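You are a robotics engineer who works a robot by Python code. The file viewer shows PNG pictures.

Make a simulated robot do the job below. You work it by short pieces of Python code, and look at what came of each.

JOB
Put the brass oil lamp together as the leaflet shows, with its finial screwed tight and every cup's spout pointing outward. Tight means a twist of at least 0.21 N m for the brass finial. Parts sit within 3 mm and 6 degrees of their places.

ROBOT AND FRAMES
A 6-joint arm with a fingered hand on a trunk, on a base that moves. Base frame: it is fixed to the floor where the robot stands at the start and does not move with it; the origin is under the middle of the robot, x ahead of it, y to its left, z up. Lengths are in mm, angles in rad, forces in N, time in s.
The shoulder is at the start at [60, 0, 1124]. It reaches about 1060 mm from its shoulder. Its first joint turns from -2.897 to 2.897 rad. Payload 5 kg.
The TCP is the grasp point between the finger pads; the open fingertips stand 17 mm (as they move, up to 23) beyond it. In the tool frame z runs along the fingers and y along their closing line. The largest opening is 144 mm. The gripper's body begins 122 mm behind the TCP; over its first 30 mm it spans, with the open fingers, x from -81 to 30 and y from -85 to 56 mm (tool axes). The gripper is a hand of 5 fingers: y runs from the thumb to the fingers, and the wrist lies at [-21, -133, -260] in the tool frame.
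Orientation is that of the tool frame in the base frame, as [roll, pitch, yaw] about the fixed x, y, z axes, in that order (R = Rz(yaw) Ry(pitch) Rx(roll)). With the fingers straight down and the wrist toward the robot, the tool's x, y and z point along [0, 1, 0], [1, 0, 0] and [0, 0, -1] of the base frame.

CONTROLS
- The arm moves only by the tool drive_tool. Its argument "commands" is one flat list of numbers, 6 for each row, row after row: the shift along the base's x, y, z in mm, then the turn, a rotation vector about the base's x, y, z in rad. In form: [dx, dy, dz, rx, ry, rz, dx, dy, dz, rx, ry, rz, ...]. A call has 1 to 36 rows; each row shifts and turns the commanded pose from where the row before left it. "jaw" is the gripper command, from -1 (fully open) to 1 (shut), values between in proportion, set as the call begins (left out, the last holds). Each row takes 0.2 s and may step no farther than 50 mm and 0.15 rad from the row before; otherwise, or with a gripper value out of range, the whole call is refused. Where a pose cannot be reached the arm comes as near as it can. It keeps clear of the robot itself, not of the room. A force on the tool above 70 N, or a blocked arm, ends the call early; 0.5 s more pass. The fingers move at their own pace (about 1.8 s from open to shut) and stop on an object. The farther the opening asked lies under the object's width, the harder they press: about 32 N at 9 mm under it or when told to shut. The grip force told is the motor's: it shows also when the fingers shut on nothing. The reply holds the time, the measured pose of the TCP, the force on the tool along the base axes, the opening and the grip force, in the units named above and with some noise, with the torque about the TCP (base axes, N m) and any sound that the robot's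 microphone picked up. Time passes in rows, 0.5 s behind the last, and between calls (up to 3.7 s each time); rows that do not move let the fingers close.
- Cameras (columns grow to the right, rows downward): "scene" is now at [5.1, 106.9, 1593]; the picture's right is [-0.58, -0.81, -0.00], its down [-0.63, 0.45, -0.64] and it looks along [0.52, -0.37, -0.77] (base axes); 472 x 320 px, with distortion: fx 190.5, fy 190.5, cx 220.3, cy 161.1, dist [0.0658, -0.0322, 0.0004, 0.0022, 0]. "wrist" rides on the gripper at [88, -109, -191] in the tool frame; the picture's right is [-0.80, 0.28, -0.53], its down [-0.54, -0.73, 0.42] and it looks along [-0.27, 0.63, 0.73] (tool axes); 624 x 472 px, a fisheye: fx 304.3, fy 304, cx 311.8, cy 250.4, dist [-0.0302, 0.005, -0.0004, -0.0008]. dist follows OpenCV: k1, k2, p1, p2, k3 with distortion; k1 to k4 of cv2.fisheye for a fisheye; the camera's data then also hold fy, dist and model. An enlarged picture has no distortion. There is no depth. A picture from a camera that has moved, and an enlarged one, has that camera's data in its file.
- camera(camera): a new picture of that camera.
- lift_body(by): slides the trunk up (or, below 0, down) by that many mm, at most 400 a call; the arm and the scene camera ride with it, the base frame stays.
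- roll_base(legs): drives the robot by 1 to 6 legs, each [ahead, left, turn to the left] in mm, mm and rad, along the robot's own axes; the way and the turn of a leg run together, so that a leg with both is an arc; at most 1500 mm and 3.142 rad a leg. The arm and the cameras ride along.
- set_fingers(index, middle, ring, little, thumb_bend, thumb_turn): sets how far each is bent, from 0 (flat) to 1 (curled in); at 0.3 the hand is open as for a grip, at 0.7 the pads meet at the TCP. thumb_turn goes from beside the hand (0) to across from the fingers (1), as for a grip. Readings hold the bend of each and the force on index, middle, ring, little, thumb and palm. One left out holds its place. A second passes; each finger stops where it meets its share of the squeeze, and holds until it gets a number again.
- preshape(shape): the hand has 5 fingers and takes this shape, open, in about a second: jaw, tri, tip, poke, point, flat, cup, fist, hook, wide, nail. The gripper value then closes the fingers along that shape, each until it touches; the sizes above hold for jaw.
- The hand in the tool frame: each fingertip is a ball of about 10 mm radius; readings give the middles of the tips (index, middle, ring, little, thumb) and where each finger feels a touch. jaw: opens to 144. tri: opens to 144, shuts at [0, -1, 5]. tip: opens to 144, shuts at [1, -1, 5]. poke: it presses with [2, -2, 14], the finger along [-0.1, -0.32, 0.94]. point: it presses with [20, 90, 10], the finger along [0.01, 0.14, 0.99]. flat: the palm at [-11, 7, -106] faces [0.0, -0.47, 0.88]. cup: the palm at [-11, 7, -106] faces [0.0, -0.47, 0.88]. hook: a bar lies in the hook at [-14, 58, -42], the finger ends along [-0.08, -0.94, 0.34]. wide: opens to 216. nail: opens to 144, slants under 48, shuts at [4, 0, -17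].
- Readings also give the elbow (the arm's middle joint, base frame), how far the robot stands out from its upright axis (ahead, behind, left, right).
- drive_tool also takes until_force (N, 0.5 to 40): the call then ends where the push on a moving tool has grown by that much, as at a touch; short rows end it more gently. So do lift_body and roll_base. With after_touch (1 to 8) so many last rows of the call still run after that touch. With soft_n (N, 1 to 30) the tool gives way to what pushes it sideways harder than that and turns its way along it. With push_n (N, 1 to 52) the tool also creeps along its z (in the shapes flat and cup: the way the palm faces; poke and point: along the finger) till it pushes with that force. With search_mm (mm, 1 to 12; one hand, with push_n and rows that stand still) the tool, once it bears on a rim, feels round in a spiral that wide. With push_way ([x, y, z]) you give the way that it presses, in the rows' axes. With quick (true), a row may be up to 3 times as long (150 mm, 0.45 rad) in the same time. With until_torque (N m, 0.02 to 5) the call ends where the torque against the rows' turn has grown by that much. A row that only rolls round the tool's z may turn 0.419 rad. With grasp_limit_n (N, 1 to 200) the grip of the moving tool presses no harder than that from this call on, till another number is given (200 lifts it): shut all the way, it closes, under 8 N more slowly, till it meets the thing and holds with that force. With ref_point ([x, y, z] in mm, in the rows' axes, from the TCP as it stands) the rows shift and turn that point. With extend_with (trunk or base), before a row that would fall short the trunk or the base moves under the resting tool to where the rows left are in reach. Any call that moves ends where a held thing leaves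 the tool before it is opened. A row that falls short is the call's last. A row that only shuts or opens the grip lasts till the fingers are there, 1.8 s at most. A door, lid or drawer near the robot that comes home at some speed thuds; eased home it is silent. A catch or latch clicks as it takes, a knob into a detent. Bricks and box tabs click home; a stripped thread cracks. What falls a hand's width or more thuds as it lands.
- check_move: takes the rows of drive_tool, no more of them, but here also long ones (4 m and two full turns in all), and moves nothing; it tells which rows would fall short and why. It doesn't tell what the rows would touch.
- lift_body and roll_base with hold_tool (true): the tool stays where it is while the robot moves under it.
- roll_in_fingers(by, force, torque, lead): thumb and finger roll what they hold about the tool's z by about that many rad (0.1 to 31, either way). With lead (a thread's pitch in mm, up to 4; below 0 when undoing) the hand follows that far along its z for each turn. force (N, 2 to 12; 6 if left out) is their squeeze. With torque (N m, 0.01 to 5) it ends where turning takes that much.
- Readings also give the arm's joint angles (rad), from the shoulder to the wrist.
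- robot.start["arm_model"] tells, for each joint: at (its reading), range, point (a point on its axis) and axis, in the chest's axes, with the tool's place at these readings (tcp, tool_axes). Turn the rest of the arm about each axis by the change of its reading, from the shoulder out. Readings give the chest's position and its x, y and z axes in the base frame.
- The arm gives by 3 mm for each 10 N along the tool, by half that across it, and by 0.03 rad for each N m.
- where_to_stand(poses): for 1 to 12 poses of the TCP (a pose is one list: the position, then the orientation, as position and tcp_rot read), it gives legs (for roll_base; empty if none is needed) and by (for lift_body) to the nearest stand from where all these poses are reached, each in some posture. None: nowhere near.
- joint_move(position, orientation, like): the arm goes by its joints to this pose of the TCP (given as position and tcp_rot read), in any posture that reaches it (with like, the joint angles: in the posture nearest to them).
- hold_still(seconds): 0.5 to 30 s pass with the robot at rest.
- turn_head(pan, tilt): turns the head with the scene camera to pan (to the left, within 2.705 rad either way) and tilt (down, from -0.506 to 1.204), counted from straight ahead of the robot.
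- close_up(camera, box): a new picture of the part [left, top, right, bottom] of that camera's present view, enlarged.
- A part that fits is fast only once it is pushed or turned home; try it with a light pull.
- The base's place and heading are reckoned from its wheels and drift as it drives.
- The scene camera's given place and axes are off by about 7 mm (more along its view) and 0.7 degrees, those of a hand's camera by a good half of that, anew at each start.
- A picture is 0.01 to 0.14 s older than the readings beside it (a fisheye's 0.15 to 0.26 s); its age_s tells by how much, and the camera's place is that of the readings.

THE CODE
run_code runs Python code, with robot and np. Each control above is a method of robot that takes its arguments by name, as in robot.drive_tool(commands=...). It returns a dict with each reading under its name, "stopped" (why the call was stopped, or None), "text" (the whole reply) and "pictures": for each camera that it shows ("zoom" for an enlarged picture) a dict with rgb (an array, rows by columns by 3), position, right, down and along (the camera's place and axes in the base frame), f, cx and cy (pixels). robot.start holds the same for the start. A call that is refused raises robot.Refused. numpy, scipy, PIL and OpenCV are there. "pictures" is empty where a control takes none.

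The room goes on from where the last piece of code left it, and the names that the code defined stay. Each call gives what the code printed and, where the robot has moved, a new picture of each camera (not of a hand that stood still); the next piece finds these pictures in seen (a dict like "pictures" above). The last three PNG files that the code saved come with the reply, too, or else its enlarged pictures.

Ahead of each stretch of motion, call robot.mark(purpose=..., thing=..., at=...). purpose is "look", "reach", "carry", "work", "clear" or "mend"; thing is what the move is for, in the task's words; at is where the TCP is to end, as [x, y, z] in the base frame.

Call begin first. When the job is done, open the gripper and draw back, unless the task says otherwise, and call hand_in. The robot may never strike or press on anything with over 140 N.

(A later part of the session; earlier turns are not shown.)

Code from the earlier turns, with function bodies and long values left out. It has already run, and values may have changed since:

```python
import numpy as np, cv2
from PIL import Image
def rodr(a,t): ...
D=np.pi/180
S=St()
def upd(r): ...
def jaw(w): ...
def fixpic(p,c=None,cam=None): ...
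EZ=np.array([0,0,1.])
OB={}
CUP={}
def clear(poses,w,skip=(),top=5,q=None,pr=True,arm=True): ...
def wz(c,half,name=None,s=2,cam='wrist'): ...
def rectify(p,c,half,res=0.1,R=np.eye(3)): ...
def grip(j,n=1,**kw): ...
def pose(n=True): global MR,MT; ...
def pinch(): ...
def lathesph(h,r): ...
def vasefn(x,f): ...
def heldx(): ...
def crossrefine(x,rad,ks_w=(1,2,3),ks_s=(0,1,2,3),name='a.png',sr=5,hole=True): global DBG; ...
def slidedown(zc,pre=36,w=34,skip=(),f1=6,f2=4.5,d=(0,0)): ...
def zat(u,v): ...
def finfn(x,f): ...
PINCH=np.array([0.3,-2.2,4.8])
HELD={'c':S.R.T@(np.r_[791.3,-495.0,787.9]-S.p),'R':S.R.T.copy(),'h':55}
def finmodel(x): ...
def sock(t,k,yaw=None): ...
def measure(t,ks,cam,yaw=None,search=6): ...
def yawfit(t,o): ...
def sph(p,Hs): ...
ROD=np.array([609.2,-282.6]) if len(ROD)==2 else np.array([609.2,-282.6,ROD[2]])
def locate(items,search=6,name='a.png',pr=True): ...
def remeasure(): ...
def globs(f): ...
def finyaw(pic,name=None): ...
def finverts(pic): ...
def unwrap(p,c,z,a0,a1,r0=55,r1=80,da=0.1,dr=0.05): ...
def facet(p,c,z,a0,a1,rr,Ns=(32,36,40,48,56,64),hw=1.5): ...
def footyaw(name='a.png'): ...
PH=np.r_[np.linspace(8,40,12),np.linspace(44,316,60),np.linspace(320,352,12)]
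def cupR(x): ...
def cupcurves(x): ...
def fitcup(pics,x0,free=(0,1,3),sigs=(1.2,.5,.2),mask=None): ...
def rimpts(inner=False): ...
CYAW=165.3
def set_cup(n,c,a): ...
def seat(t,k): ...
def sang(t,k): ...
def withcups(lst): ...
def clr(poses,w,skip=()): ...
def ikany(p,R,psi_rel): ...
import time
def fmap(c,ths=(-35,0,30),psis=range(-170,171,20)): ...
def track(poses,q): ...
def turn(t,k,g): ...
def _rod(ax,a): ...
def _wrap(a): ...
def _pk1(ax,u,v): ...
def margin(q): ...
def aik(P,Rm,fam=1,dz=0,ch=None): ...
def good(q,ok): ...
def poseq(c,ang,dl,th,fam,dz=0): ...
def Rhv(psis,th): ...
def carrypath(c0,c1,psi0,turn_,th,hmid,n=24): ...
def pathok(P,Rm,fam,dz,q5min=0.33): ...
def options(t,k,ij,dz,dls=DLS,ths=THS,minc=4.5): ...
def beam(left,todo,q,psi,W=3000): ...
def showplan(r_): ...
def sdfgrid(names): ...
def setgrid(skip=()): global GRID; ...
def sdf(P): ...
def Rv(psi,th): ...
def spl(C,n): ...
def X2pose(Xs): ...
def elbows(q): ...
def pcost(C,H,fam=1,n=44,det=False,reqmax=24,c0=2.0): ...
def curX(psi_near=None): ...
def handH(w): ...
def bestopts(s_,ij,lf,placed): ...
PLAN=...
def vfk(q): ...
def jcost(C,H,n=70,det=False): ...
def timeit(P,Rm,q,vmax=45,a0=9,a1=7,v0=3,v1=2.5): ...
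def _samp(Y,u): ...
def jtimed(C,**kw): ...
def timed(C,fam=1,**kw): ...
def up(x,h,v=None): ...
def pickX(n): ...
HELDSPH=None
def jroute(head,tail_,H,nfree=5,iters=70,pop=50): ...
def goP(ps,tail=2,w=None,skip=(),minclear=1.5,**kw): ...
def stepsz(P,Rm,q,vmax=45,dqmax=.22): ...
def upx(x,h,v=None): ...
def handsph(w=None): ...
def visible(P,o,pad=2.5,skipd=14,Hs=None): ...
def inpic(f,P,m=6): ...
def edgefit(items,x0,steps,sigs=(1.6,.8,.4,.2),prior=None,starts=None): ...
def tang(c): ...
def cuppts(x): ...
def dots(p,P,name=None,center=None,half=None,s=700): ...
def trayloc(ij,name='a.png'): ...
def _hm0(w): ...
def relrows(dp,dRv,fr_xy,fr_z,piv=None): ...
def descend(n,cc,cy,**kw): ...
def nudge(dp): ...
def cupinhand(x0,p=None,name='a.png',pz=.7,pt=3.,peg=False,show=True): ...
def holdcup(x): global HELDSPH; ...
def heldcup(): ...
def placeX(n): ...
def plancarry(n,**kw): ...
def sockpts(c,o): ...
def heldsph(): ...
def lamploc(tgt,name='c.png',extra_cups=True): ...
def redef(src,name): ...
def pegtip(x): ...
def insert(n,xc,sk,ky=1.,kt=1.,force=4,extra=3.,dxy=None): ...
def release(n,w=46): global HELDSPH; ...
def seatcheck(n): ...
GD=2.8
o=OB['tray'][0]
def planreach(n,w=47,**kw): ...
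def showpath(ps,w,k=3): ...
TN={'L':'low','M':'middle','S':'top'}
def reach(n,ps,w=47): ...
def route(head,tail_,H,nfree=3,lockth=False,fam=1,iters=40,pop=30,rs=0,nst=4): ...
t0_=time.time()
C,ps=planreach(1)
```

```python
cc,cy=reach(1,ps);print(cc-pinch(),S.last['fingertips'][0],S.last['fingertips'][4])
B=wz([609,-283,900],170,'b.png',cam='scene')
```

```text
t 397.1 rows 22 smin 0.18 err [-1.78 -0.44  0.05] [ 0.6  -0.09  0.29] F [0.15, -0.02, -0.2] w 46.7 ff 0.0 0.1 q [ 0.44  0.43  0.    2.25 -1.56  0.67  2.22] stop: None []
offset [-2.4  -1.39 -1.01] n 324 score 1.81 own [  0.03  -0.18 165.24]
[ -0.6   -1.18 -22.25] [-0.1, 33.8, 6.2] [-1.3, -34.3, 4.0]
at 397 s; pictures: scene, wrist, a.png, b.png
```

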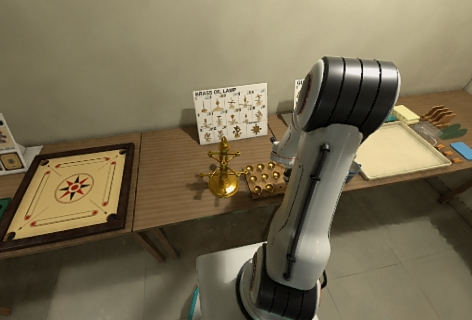

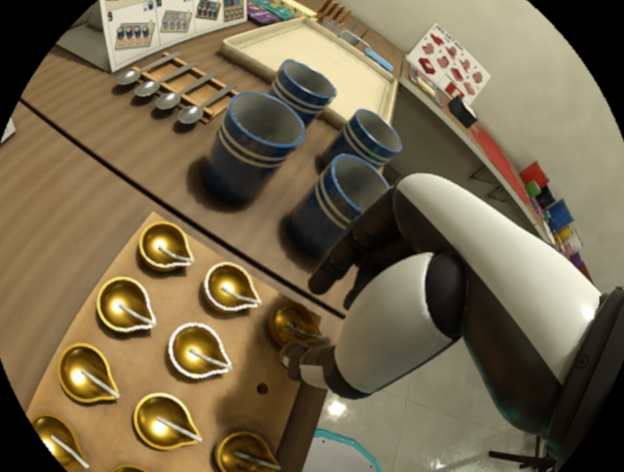

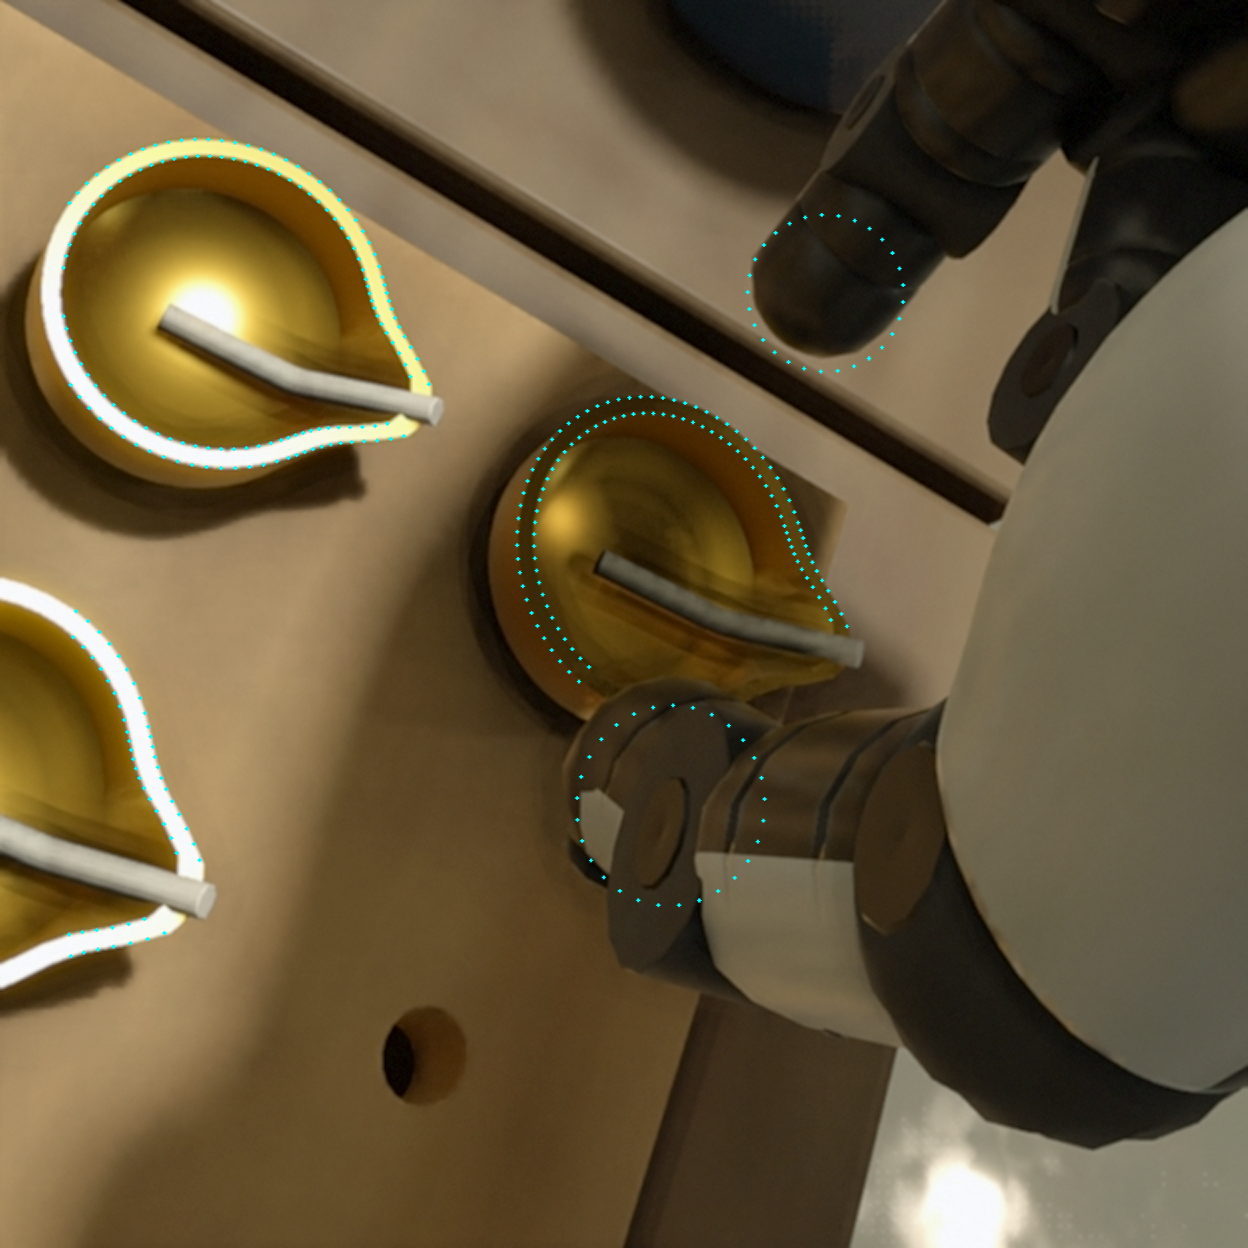

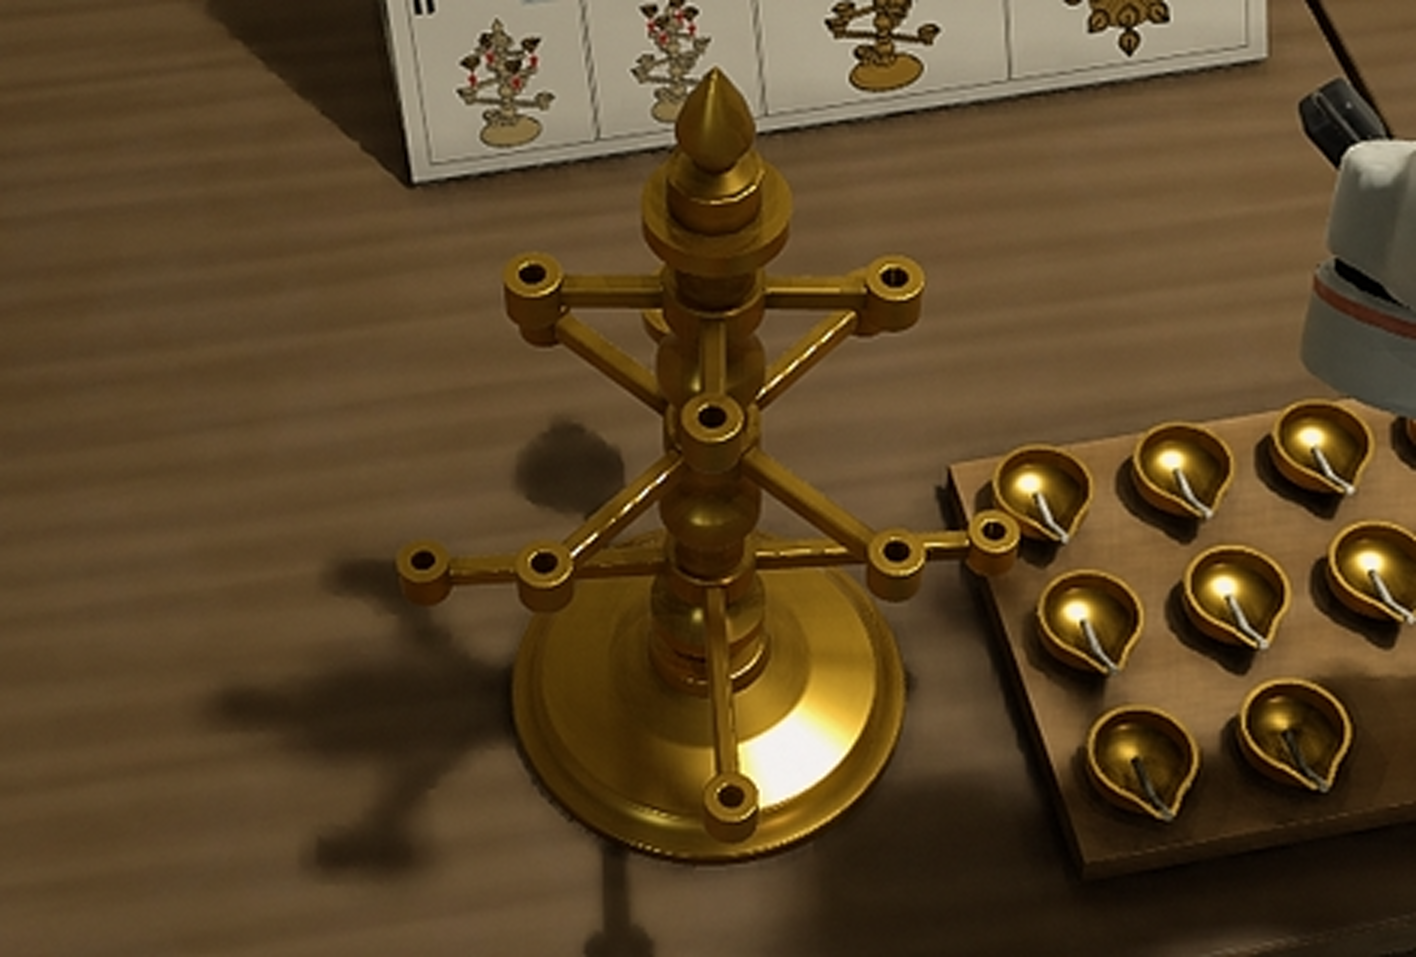

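```python
def pick(n,cc,cy):
    ij=PLAN[n][1];r=descend(n,cc,cy)
    cc,cy=trayloc(ij,name=None);d=cc-[0,0,GD]-pinch();print('left over',d,r['finger forces'])
    assert not r['stopped'],'touch'
    if abs(d[2])>1.3 or np.linalg.norm(d[:2])>1.9: nudge(d*.8)
    r=grip(1,3,grasp_limit_n=8);print(r.get('touch'),r.get('mean force'));pose();S.offs.append(S.p-S.sum)
    assert 32<r['width']<39 and min(r['finger forces'][0],r['finger forces'][4])>4,'grip'
    cc,cy=trayloc(ij,name=None);x=cupinhand(np.r_[cc,cy,0,0],pt=1.5,pz=.5);holdcup(x);print('in hand',HELD['c'],'cup-pinch',x[:3]-[0,0,GD]-pinch());return x
xc=pick(1,cc,cy)
C,ps=plancarry(1,nfree=4);showpath(ps,38)
```

```text
dp [ -0.6   -1.18 -25.05] dR [-0.6   0.09 -0.34]
t 398.9 rows 8 smin 0.22 err [0.41 1.01 0.2 ] [0.29 0.19 0.24] F [-0.23, 0.47, -0.2] w 46.7 ff 0.0 0.0 q [ 0.44  0.5   0.    2.24 -1.66  0.67  2.34] stop: None []
offset [-1.72 -1.97  0.89] n 334 score 1.73 own [  0.03  -0.17 164.83]
left over [-1.29 -1.95  1.74] [0.0, 0.0, 0.1, 0.1, 0.0, 0.1]
{'position': [447.3, -582.7, 794.9], 'tcp_rot': [3.125, -0.031, -0.253], 'wrist_force': [0.1, -0.1, -0.7], 'ft_torque': [-0.01, -0.02, -0.01], 'width': 32.1, 'grip_force': 8.1, 'stopped': None}
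  tips [-0.3, 26.5, 5.6] [0.0, -29.6, 4.5] ff [8.4, 0.1, 0.0, 0.0, 8.3, 0.0]
[[-0.4, 18.8, 5.7], None, None, None, [0.1, -20.5, 3.9]] [-0.04, -0.11, -0.05]
offset [-1.48 -2.23 -0.03] n 300 score 1.74 own [  0.28  -0.84 164.5 ]
cup [ 447.62 -583.67  793.85  171.56    0.13   -0.58] score 1.13 n 104
in hand [0.34 1.36 2.18] cup-pinch [-0.4  -0.53 -0.07]
[np.float64(48.3), np.float64(49.0), np.float64(49.6), np.float64(50.1)] 46.5 {'L': np.float64(23.8), 'pen': np.float64(21.79), 'viol': 9.5, 'dmid': 24.0, 'marg': 0.22, 'q5': (0.67, 2.07), 'q3': (np.float64(1.36), np.float64(2.3)), 'zmax': 967}
21
clear [(9.6, 's_L', 'held', 17), (22.9, 's_M', 'index', 17), (23.2, 's_S', 'palm', 17), (32.3, 'cup13', 'held', 0)]
[ 447. -583.  792.] -105 (-10.6, 'tray', 'held', 0)
[ 447. -568.  829.] -107 (23.0, 'tray', 'held', 0)
[ 444. -468.  877.] -126 (51.7, 'cup01', 'held', 0)
[ 443. -342.  924.] -147 (34.9, 's_M', 'thumb', 0)
[ 484. -223.  961.] -169 (26.2, 's_S', 'thumb', 0)
[ 590. -165.  960.] 171 (25.7, 's_M', 'held', 0)
[ 646. -184.  915.] 158 (25.5, 's_M', 'index', 0)
at 401 s; pictures: scene, wrist, a.png
```

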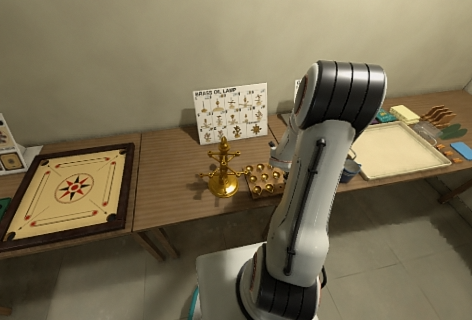

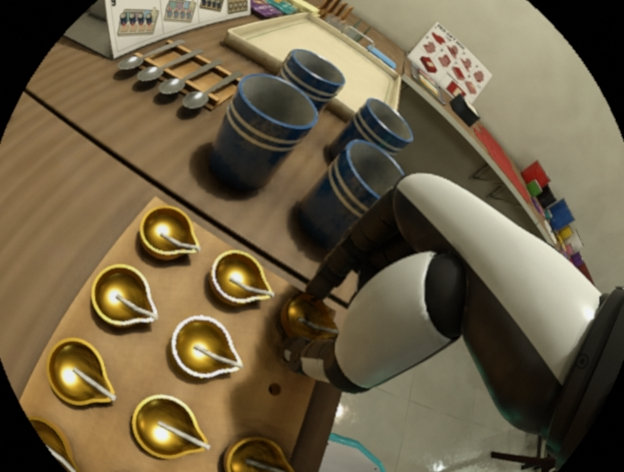

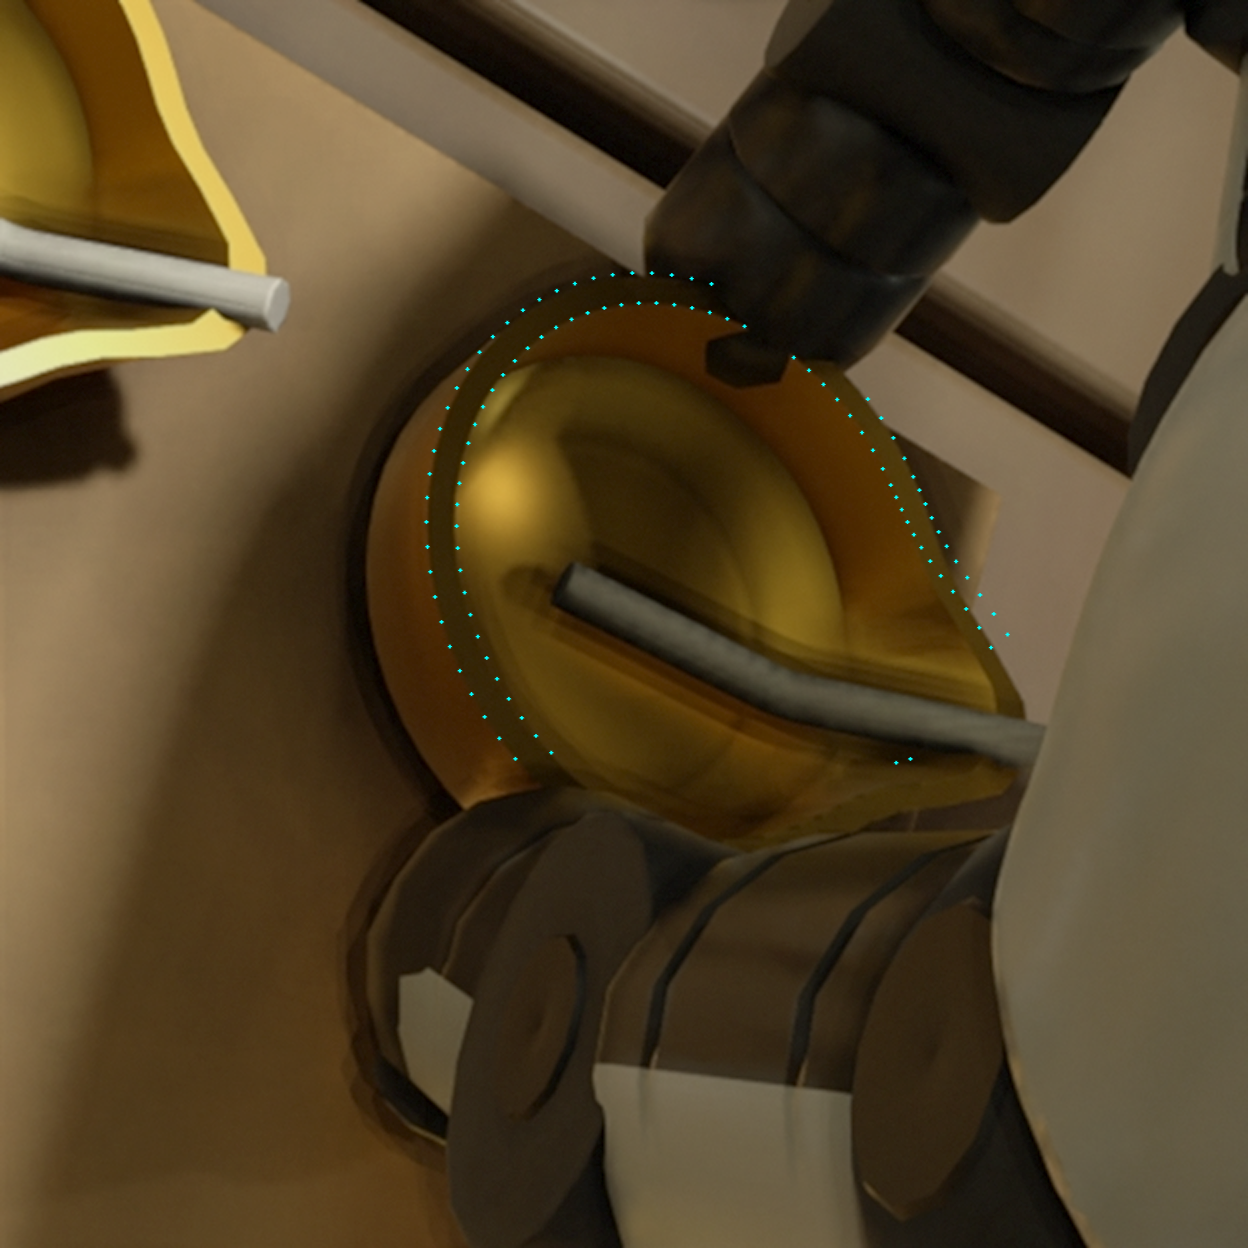

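```python
cc13,cy13=trayloc((1,3),name=None);Pw=wz(cc13,34);f=fixpic(Pw)
Rc=rodr(EZ,cy13*D)
im=rectify(Pw,cc13+Rc@[12,0,-4],24,0.05,Rc@np.array([[1,0,0],[0,0,1],[0,-1,0.]]).T);im=np.ascontiguousarray(im)
for v in range(-10,36,5): cv2.line(im,(int((v-12+24)/.05),0),(int((v-12+24)/.05),960),(0,200,255),1);cv2.putText(im,str(v),(int((v-12+24)/.05)+3,15),0,.5,(0,0,255))
for v in range(-25,20,5): cv2.line(im,(0,int((24-(v+4))/.05)),(960,int((24-(v+4))/.05)),(0,200,255),1);cv2.putText(im,str(v),(3,int((24-(v+4))/.05)-3),0,.5,(0,0,255))
Image.fromarray(im).save('a.png')
```

```text
offset [-1.48 -2.16  0.06] n 516 score 2.13 own [  0.    -0.02 165.4 ]
at 401 s; pictures: a.png
```

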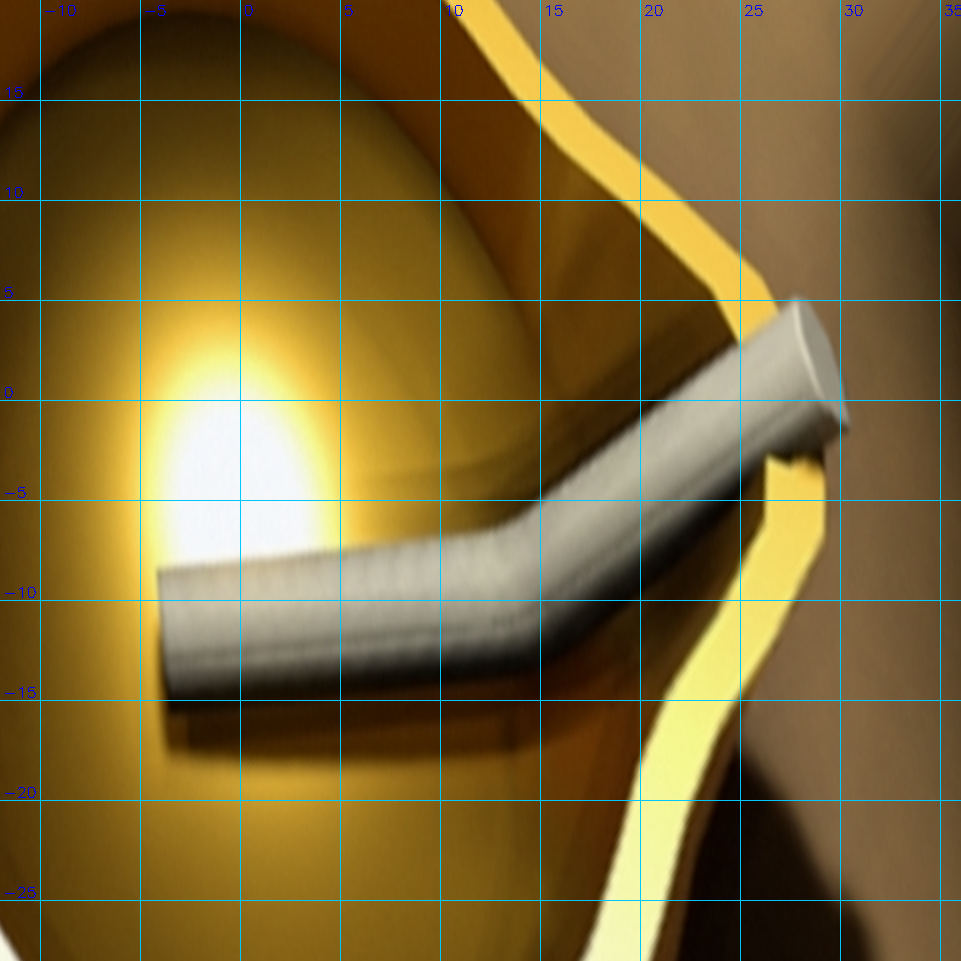

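```python
WK=np.array([[-3.9,0,-12.1],[13.8,0,-10.0],[29.0,0,1.8]])
def wickpts(x,o):
    Rc=cupR(x);P=[];T_=[]
    for a,b,n in ((WK[0],WK[1],10),(WK[1],WK[2],14)):
        a=x[:3]+Rc@a;b=x[:3]+Rc@b;t=(b-a)/np.linalg.norm(b-a);e1=np.cross(t,a-o);e1/=np.linalg.norm(e1);c=a+(b-a)*np.linspace(.08,.96,n)[:,None]
        P+=[c+1.5*e1,c-1.5*e1];T_.append(np.tile(t,(2*n,1)))
    return np.vstack(P),np.vstack(T_)
def throughrim(P,x,o):
    Rc=cupR(x);L_=(P-x[:3])@Rc;oc=(o-x[:3])@Rc;t=-L_[:,2]/(oc[2]-L_[:,2]);X_=L_+(oc-L_)*t[:,None]
    ph=np.degrees(np.arctan2(X_[:,1],X_[:,0]));return (L_[:,2]>-0.3)|(np.hypot(X_[:,0],X_[:,1])<17.6+7.9*np.exp(-(ph/17.7)**2))
def cupmodel(x,o,peg):
    P,T_=cuppts(x);Pw_,Tw=wickpts(x,o);P=[P,Pw_];T_=[T_,Tw]
    if peg:
        ax=cupR(x)[:,2];e1=np.cross(ax,x[:3]-o);e1/=np.linalg.norm(e1);hs=np.linspace(22,28.3,14)[:,None]
        P+=[x[:3]-ax*hs+s*4.0*e1 for s in(1,-1)];T_.append(np.tile(ax,(28,1)))
    return np.vstack(P),np.vstack(T_)
def cupinhand(x0,p=None,name='a.png',pz=.7,pt=3.,peg=False,show=True,pr_=True,pxy=3.):
    p=wz(x0[:3]-[0,0,8],42) if p is None else p;f=fixpic(p);o=f['position']
    P,_=cupmodel(x0,o,peg);m=visible(P,o,pad=1.5)&inpic(f,P);n0=2*len(PH);m[n0:n0+48]&=throughrim(P[n0:n0+48],x0,o)
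    if peg:
        el=np.arcsin((o-x0[:3])@cupR(x0)[:,2]/np.linalg.norm(o-x0[:3]));hv=max(10+20.3*np.tan(el),14+16*np.tan(el));m[-28:]&=np.tile(np.linspace(22,28.3,14)>hv,2)
    pr=lambda x: .3*(((x[2]-x0[2])/pz)**2+((x[4]-x0[4])/pt)**2+((x[5]-x0[5])/pt)**2+((x[:2]-x0[:2])**2).sum()/pxy**2)
    g=(-2,-1,0,1,2);fn=lambda x:(lambda a:(a[0][m],a[1][m]))(cupmodel(x,o,peg))
    x,s=edgefit([(p,fn)],x0,[.5,.5,.4,1.5,1.2,1.2],sigs=(.45,.25,.15),prior=pr,starts=[x0+[a,b,0,c,0,0] for a in g for b in g for c in (-5,-2.5,0,2.5,5)])
    if show: dots(p,fn(x)[0],name)
    if pr_: print('cup',x,'score %.2f'%(s/m.sum()),'n',m.sum())
    return x
cc,cy=trayloc((0,2) if False else (1,3),name=None);e_=cc-CUP[1,3]
xc=cupinhand(np.r_[CUP[0,3]+e_+[.28,-.84,0],165,0,0],pt=1.5,pz=.5);holdcup(xc);print(HELD['c'])
```

```text
offset [-1.48 -2.15  0.07] n 516 score 2.12 own [  0.    -0.02 165.42]
cup [ 447.33 -583.94  793.3   165.73   -0.06   -0.34] score 1.24 n 161
[0.11 1.68 2.72]
at 401 s; pictures: a.png
```

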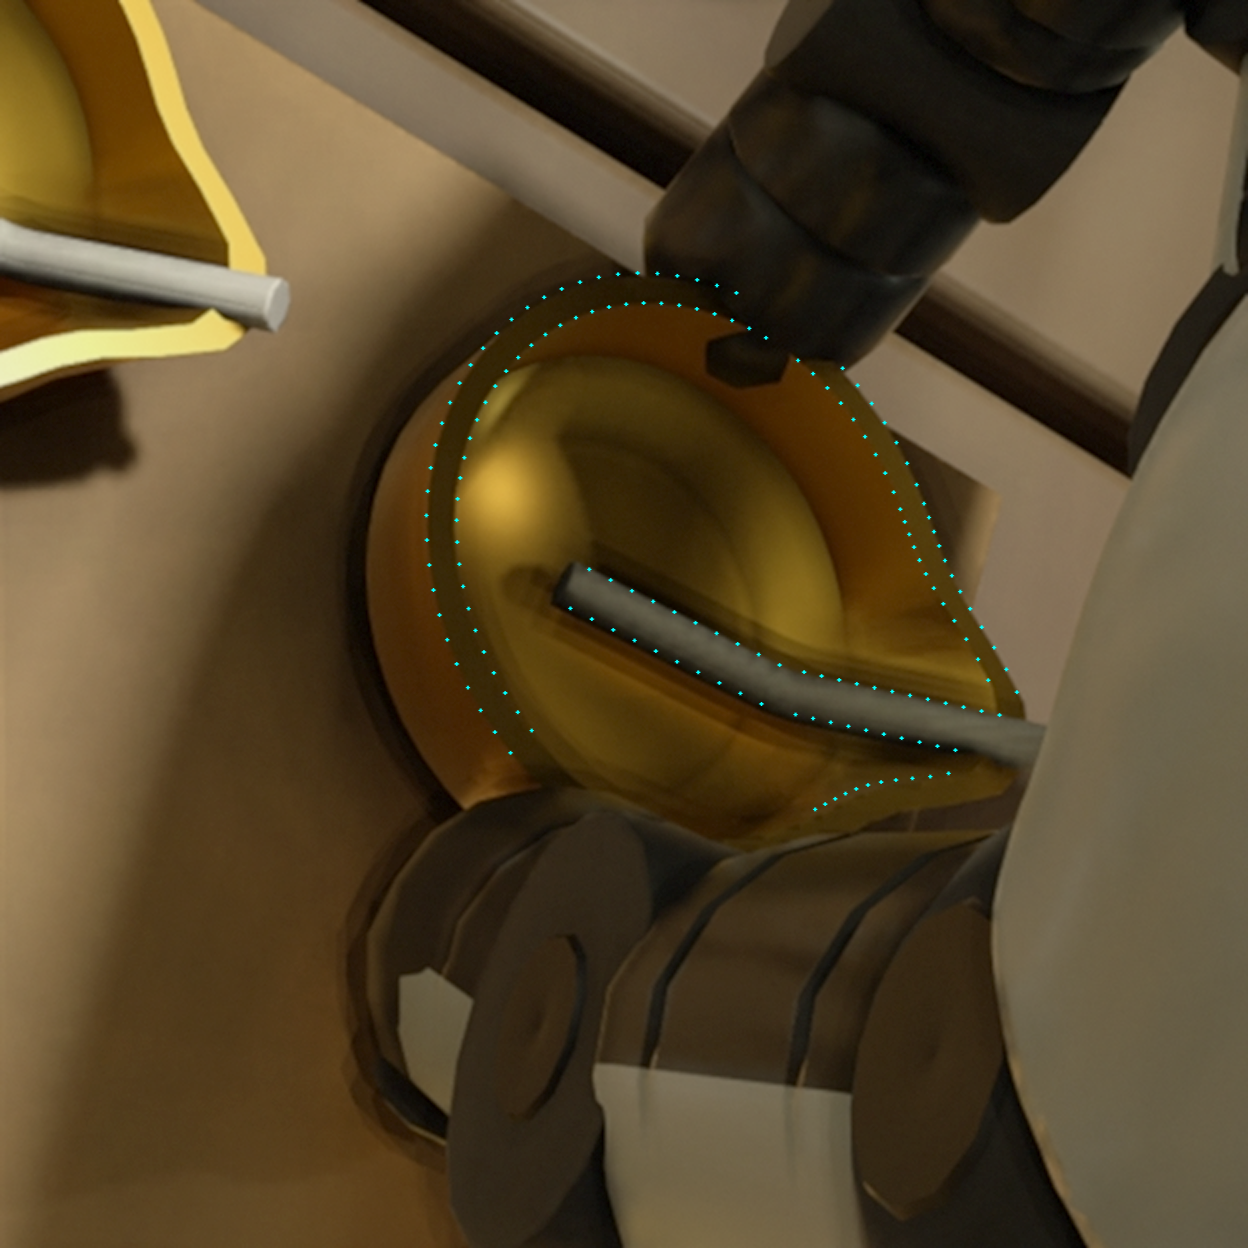

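```python
def carry(n,ps):
    (t,k),ij,dl,th,tn=PLAN[n];robot.mark(purpose='carry',thing='cup for the %s tier'%TN[t],at=list(X2pose(placeX(n)[None])[0][0]))
    r=goP(ps,tail=3);assert not r['stopped'] and 31<r['width']<39 and r['finger forces'][0]>4
    return hover(n)
def hover(n):
    (t,k),ij,dl,th,tn=PLAN[n];e,own=lamploc((t,k));x0=heldcup();xc=cupinhand(x0,peg=th<-18,pz=.6,pt=1.5,pxy=1.2,show=True)
    sk=sock(t,k)+e+(0 if own is None else own);print('moved in hand',xc-x0,'socket - peg',sk-pegtip(xc));return xc,sk
xc,sk=carry(1,ps)
B=wz(sock('L',1)+[0,0,20],50,'b.png',cam='scene')
```

```text
t 406.5 rows 23 smin 0.22 err [ 1.07 -0.73 -0.99] [-0.27  0.26  0.11] F [-0.23, 0.19, -0.78] w 32.3 ff 8.3 8.3 q [-0.22  0.79  0.    1.35 -0.49  2.02  2.78] stop: None []
lamp offset [-3.27 -0.86  0.16] L3(-0.1,0.4|1.69) M0(-0.1,0.2|1.40) M1(-0.2,-0.1|1.55) M2(-0.4,0.2|1.61) M3(0.0,-0.1|1.67) S0(0.3,-0.3|1.53) S1(0.1,-0.0|1.53) S3(0.0,-0.2|1.57)
cup [ 650.3  -185.89  898.2    67.96   -0.23    1.98] score 1.36 n 156
moved in hand [ 0.53 -0.34  0.3   0.12  0.44  1.35] socket - peg [-3.08 -0.44 -8.56]
at 407 s; pictures: scene, wrist, c.png, a.png, b.png
```

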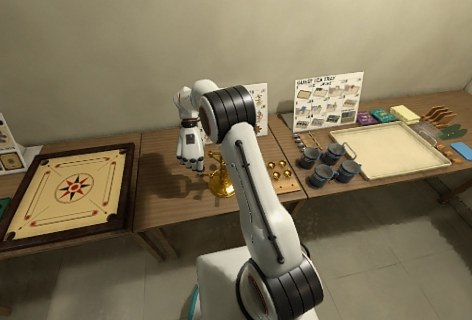

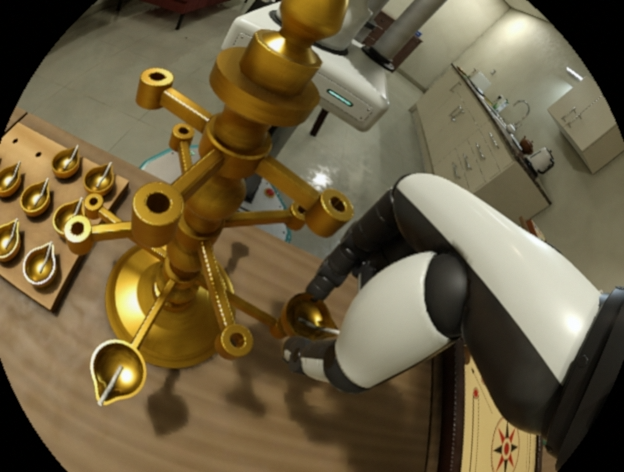

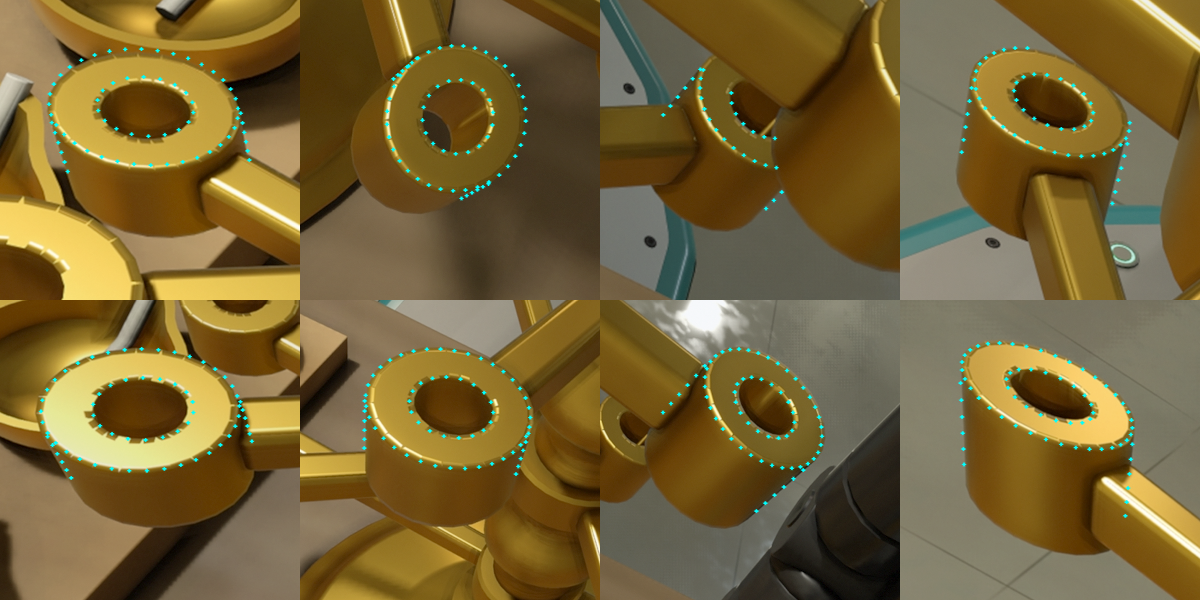

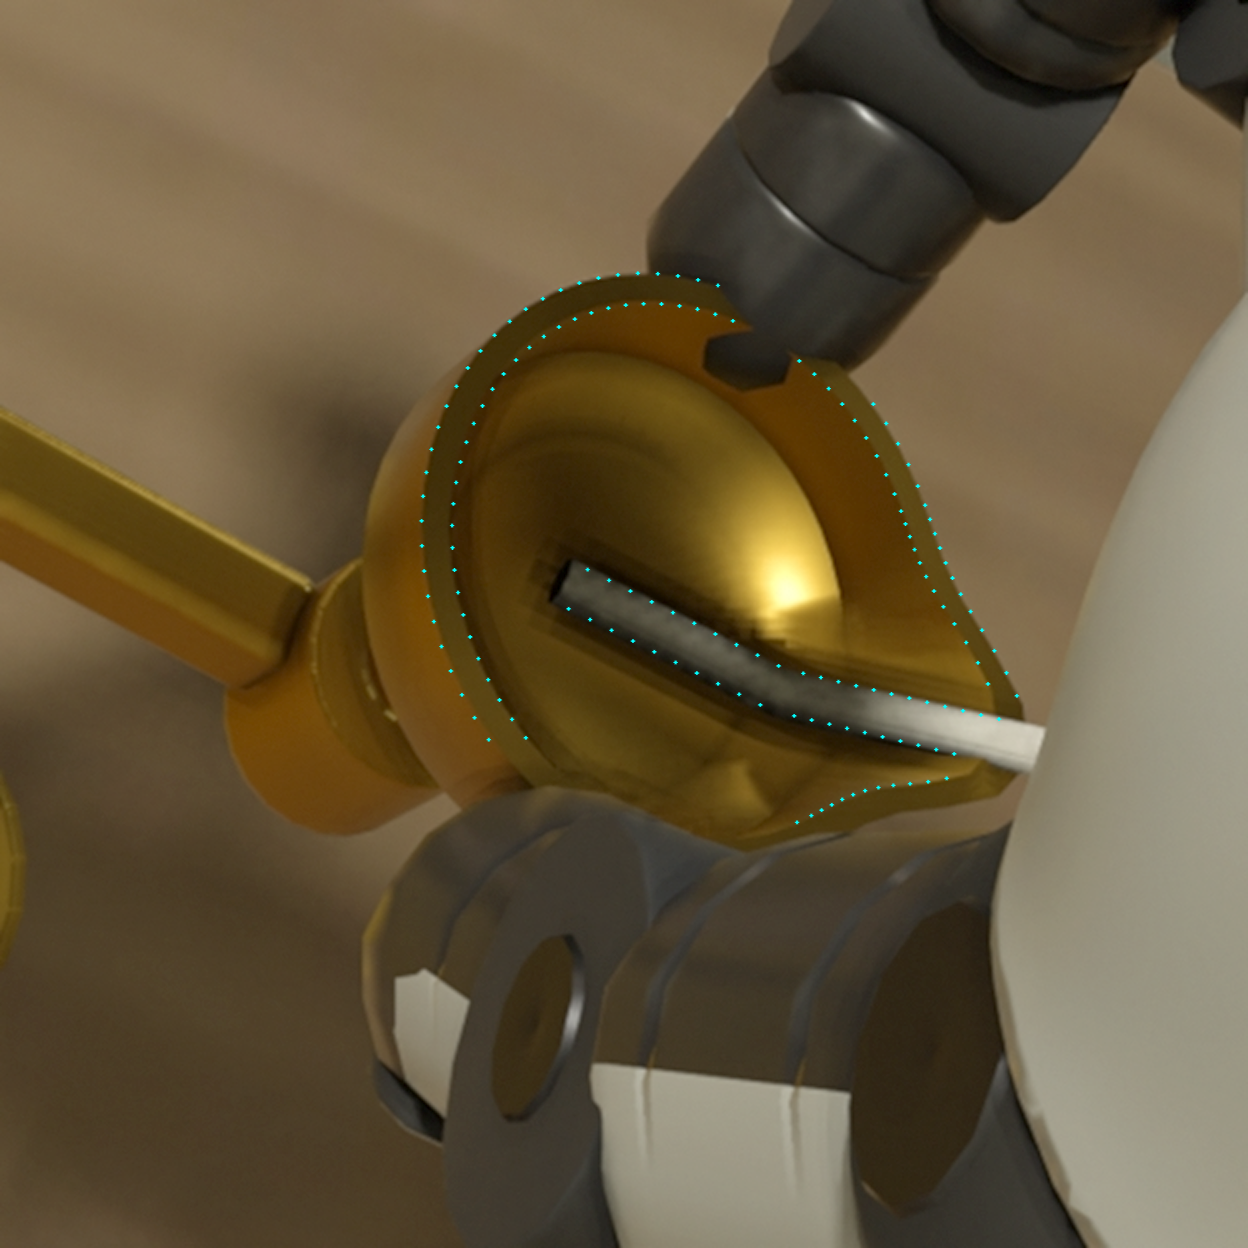

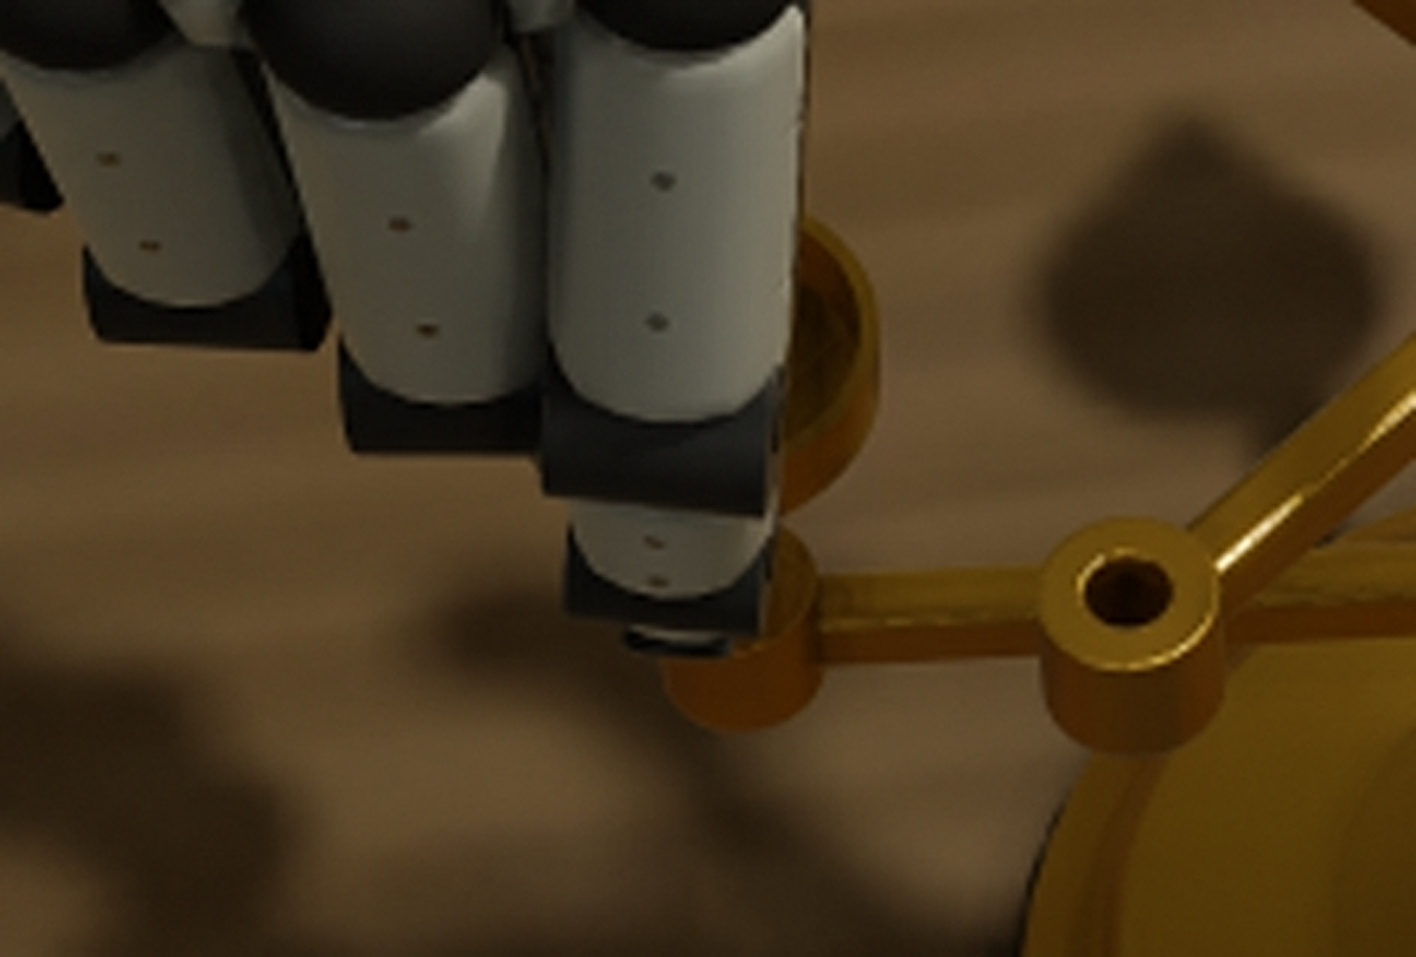

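```python
holdcup(xc)
r=insert(1,xc,sk,ky=.8,kt=.6,extra=2.5)
A=wz(sock('L',1)+[0,0,12],42,'a.png')
```

```text
dp [-3.08 -0.44 -8.56] dR [ 0.14 -1.19 -0.37]
t 409.1 rows 11 smin 0.29 err [ 1.03 -0.01  0.55] [ 0.07  0.21 -0.14] F [0.7, 0.5, 1.5] w 34.1 ff 8.4 8.6 q [-0.21  0.79  0.    1.4  -0.43  1.92  2.82] stop: None []
tip went [ -2.97   0.39 -23.79] to seat -22.560223472964253 F [0.7, 0.5, 1.5] [0.0, 0.01, 0.0]
at 409 s; pictures: scene, wrist, a.png
```

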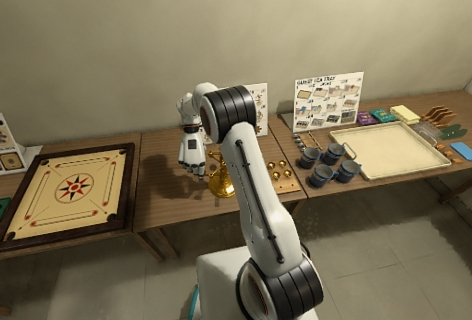

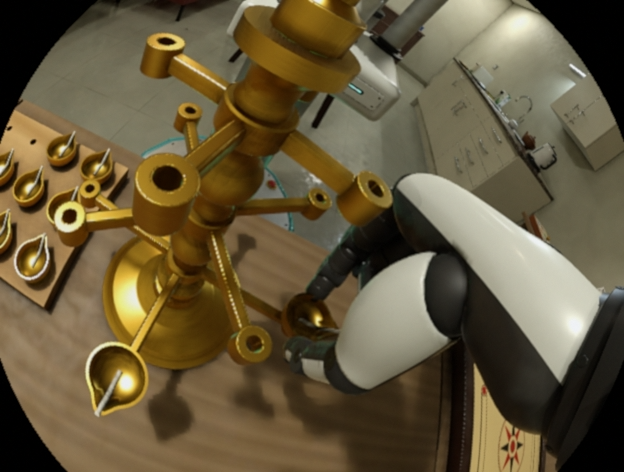

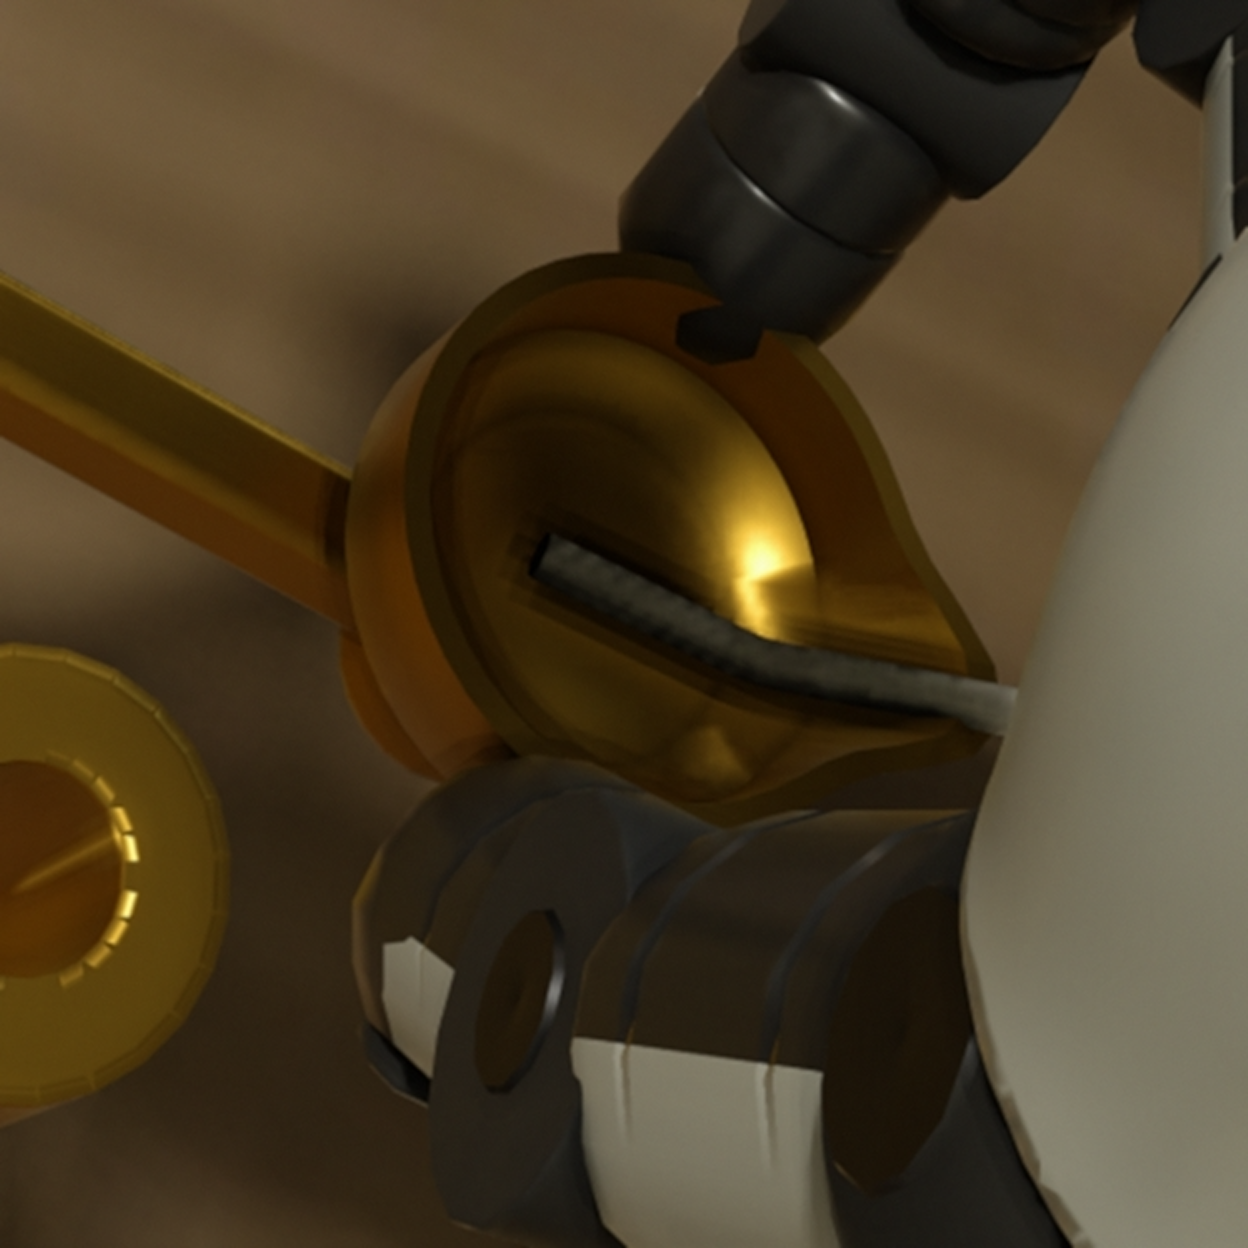

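```python
release(1);seatcheck(1)
C,ps=planreach(2,nfree=4);showpath(ps,47,2)
```

```text
w 45.9 [0.1, 0.0, 0.0, 0.0, 0.1, 0.0] [-0.8, 0.5, -0.8] []
lamp offset [-2.57  0.14 -0.27] L3(0.1,0.4|1.65) M0(0.0,0.4|1.37) M1(-0.2,0.5|1.46) M2(-0.5,0.2|1.55) M3(-0.1,0.3|1.61) S0(0.1,-0.2|1.53) S1(0.0,0.0|1.39) S3(-0.1,-0.1|1.51)
cup [ 646.73 -185.57  874.95   68.52   -0.61    0.51] score 1.23 n 205
off seat [-0.09 -0.11 -0.27] yaw err 1.0
[np.float64(34.1), np.float64(34.1), np.float64(34.2), np.float64(34.3)] 30.2 {'L': np.float64(21.2), 'pen': np.float64(4.65), 'viol': 2.7, 'dmid': 24.4, 'marg': 0.19, 'q5': (1.63, 2.1), 'q3': (np.float64(1.34), np.float64(2.15)), 'zmax': 960}
20
clear [(11.9, 'p_L1', 'ttip', 0), (15.0, 'cup10', 'ttip', 17), (19.5, 's_L', 'itip', 15), (20.5, 'cup11', 'ttip', 17)]
[ 646. -186.  871.] 157 (-0.1, 'p_L1', 'ttip', 0)
[ 648. -185.  894.] 158 (11.9, 'p_L1', 'ttip', 0)
[ 646. -173.  936.] 160 (37.1, 's_M', 'itip', 0)
[ 594. -163.  956.] 162 (25.3, 's_S', 'thumb', 0)
[ 508. -172.  959.] 159 (32.5, 's_M', 'ttip', 0)
[ 459. -210.  939.] 154 (27.2, 's_S', 'thumb', 0)
[ 449. -278.  894.] 147 (27.2, 's_M', 'thumb', 0)
[ 482. -349.  857.] 136 (29.8, 's_M', 'curled', 0)
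[ 532. -401.  840.] 124 (33.0, 's_L', 'ttip', 0)
[ 556. -422.  822.] 119 (20.0, 's_L', 'itip', 0)
at 411 s; pictures: scene, wrist, c.png, a.png
```

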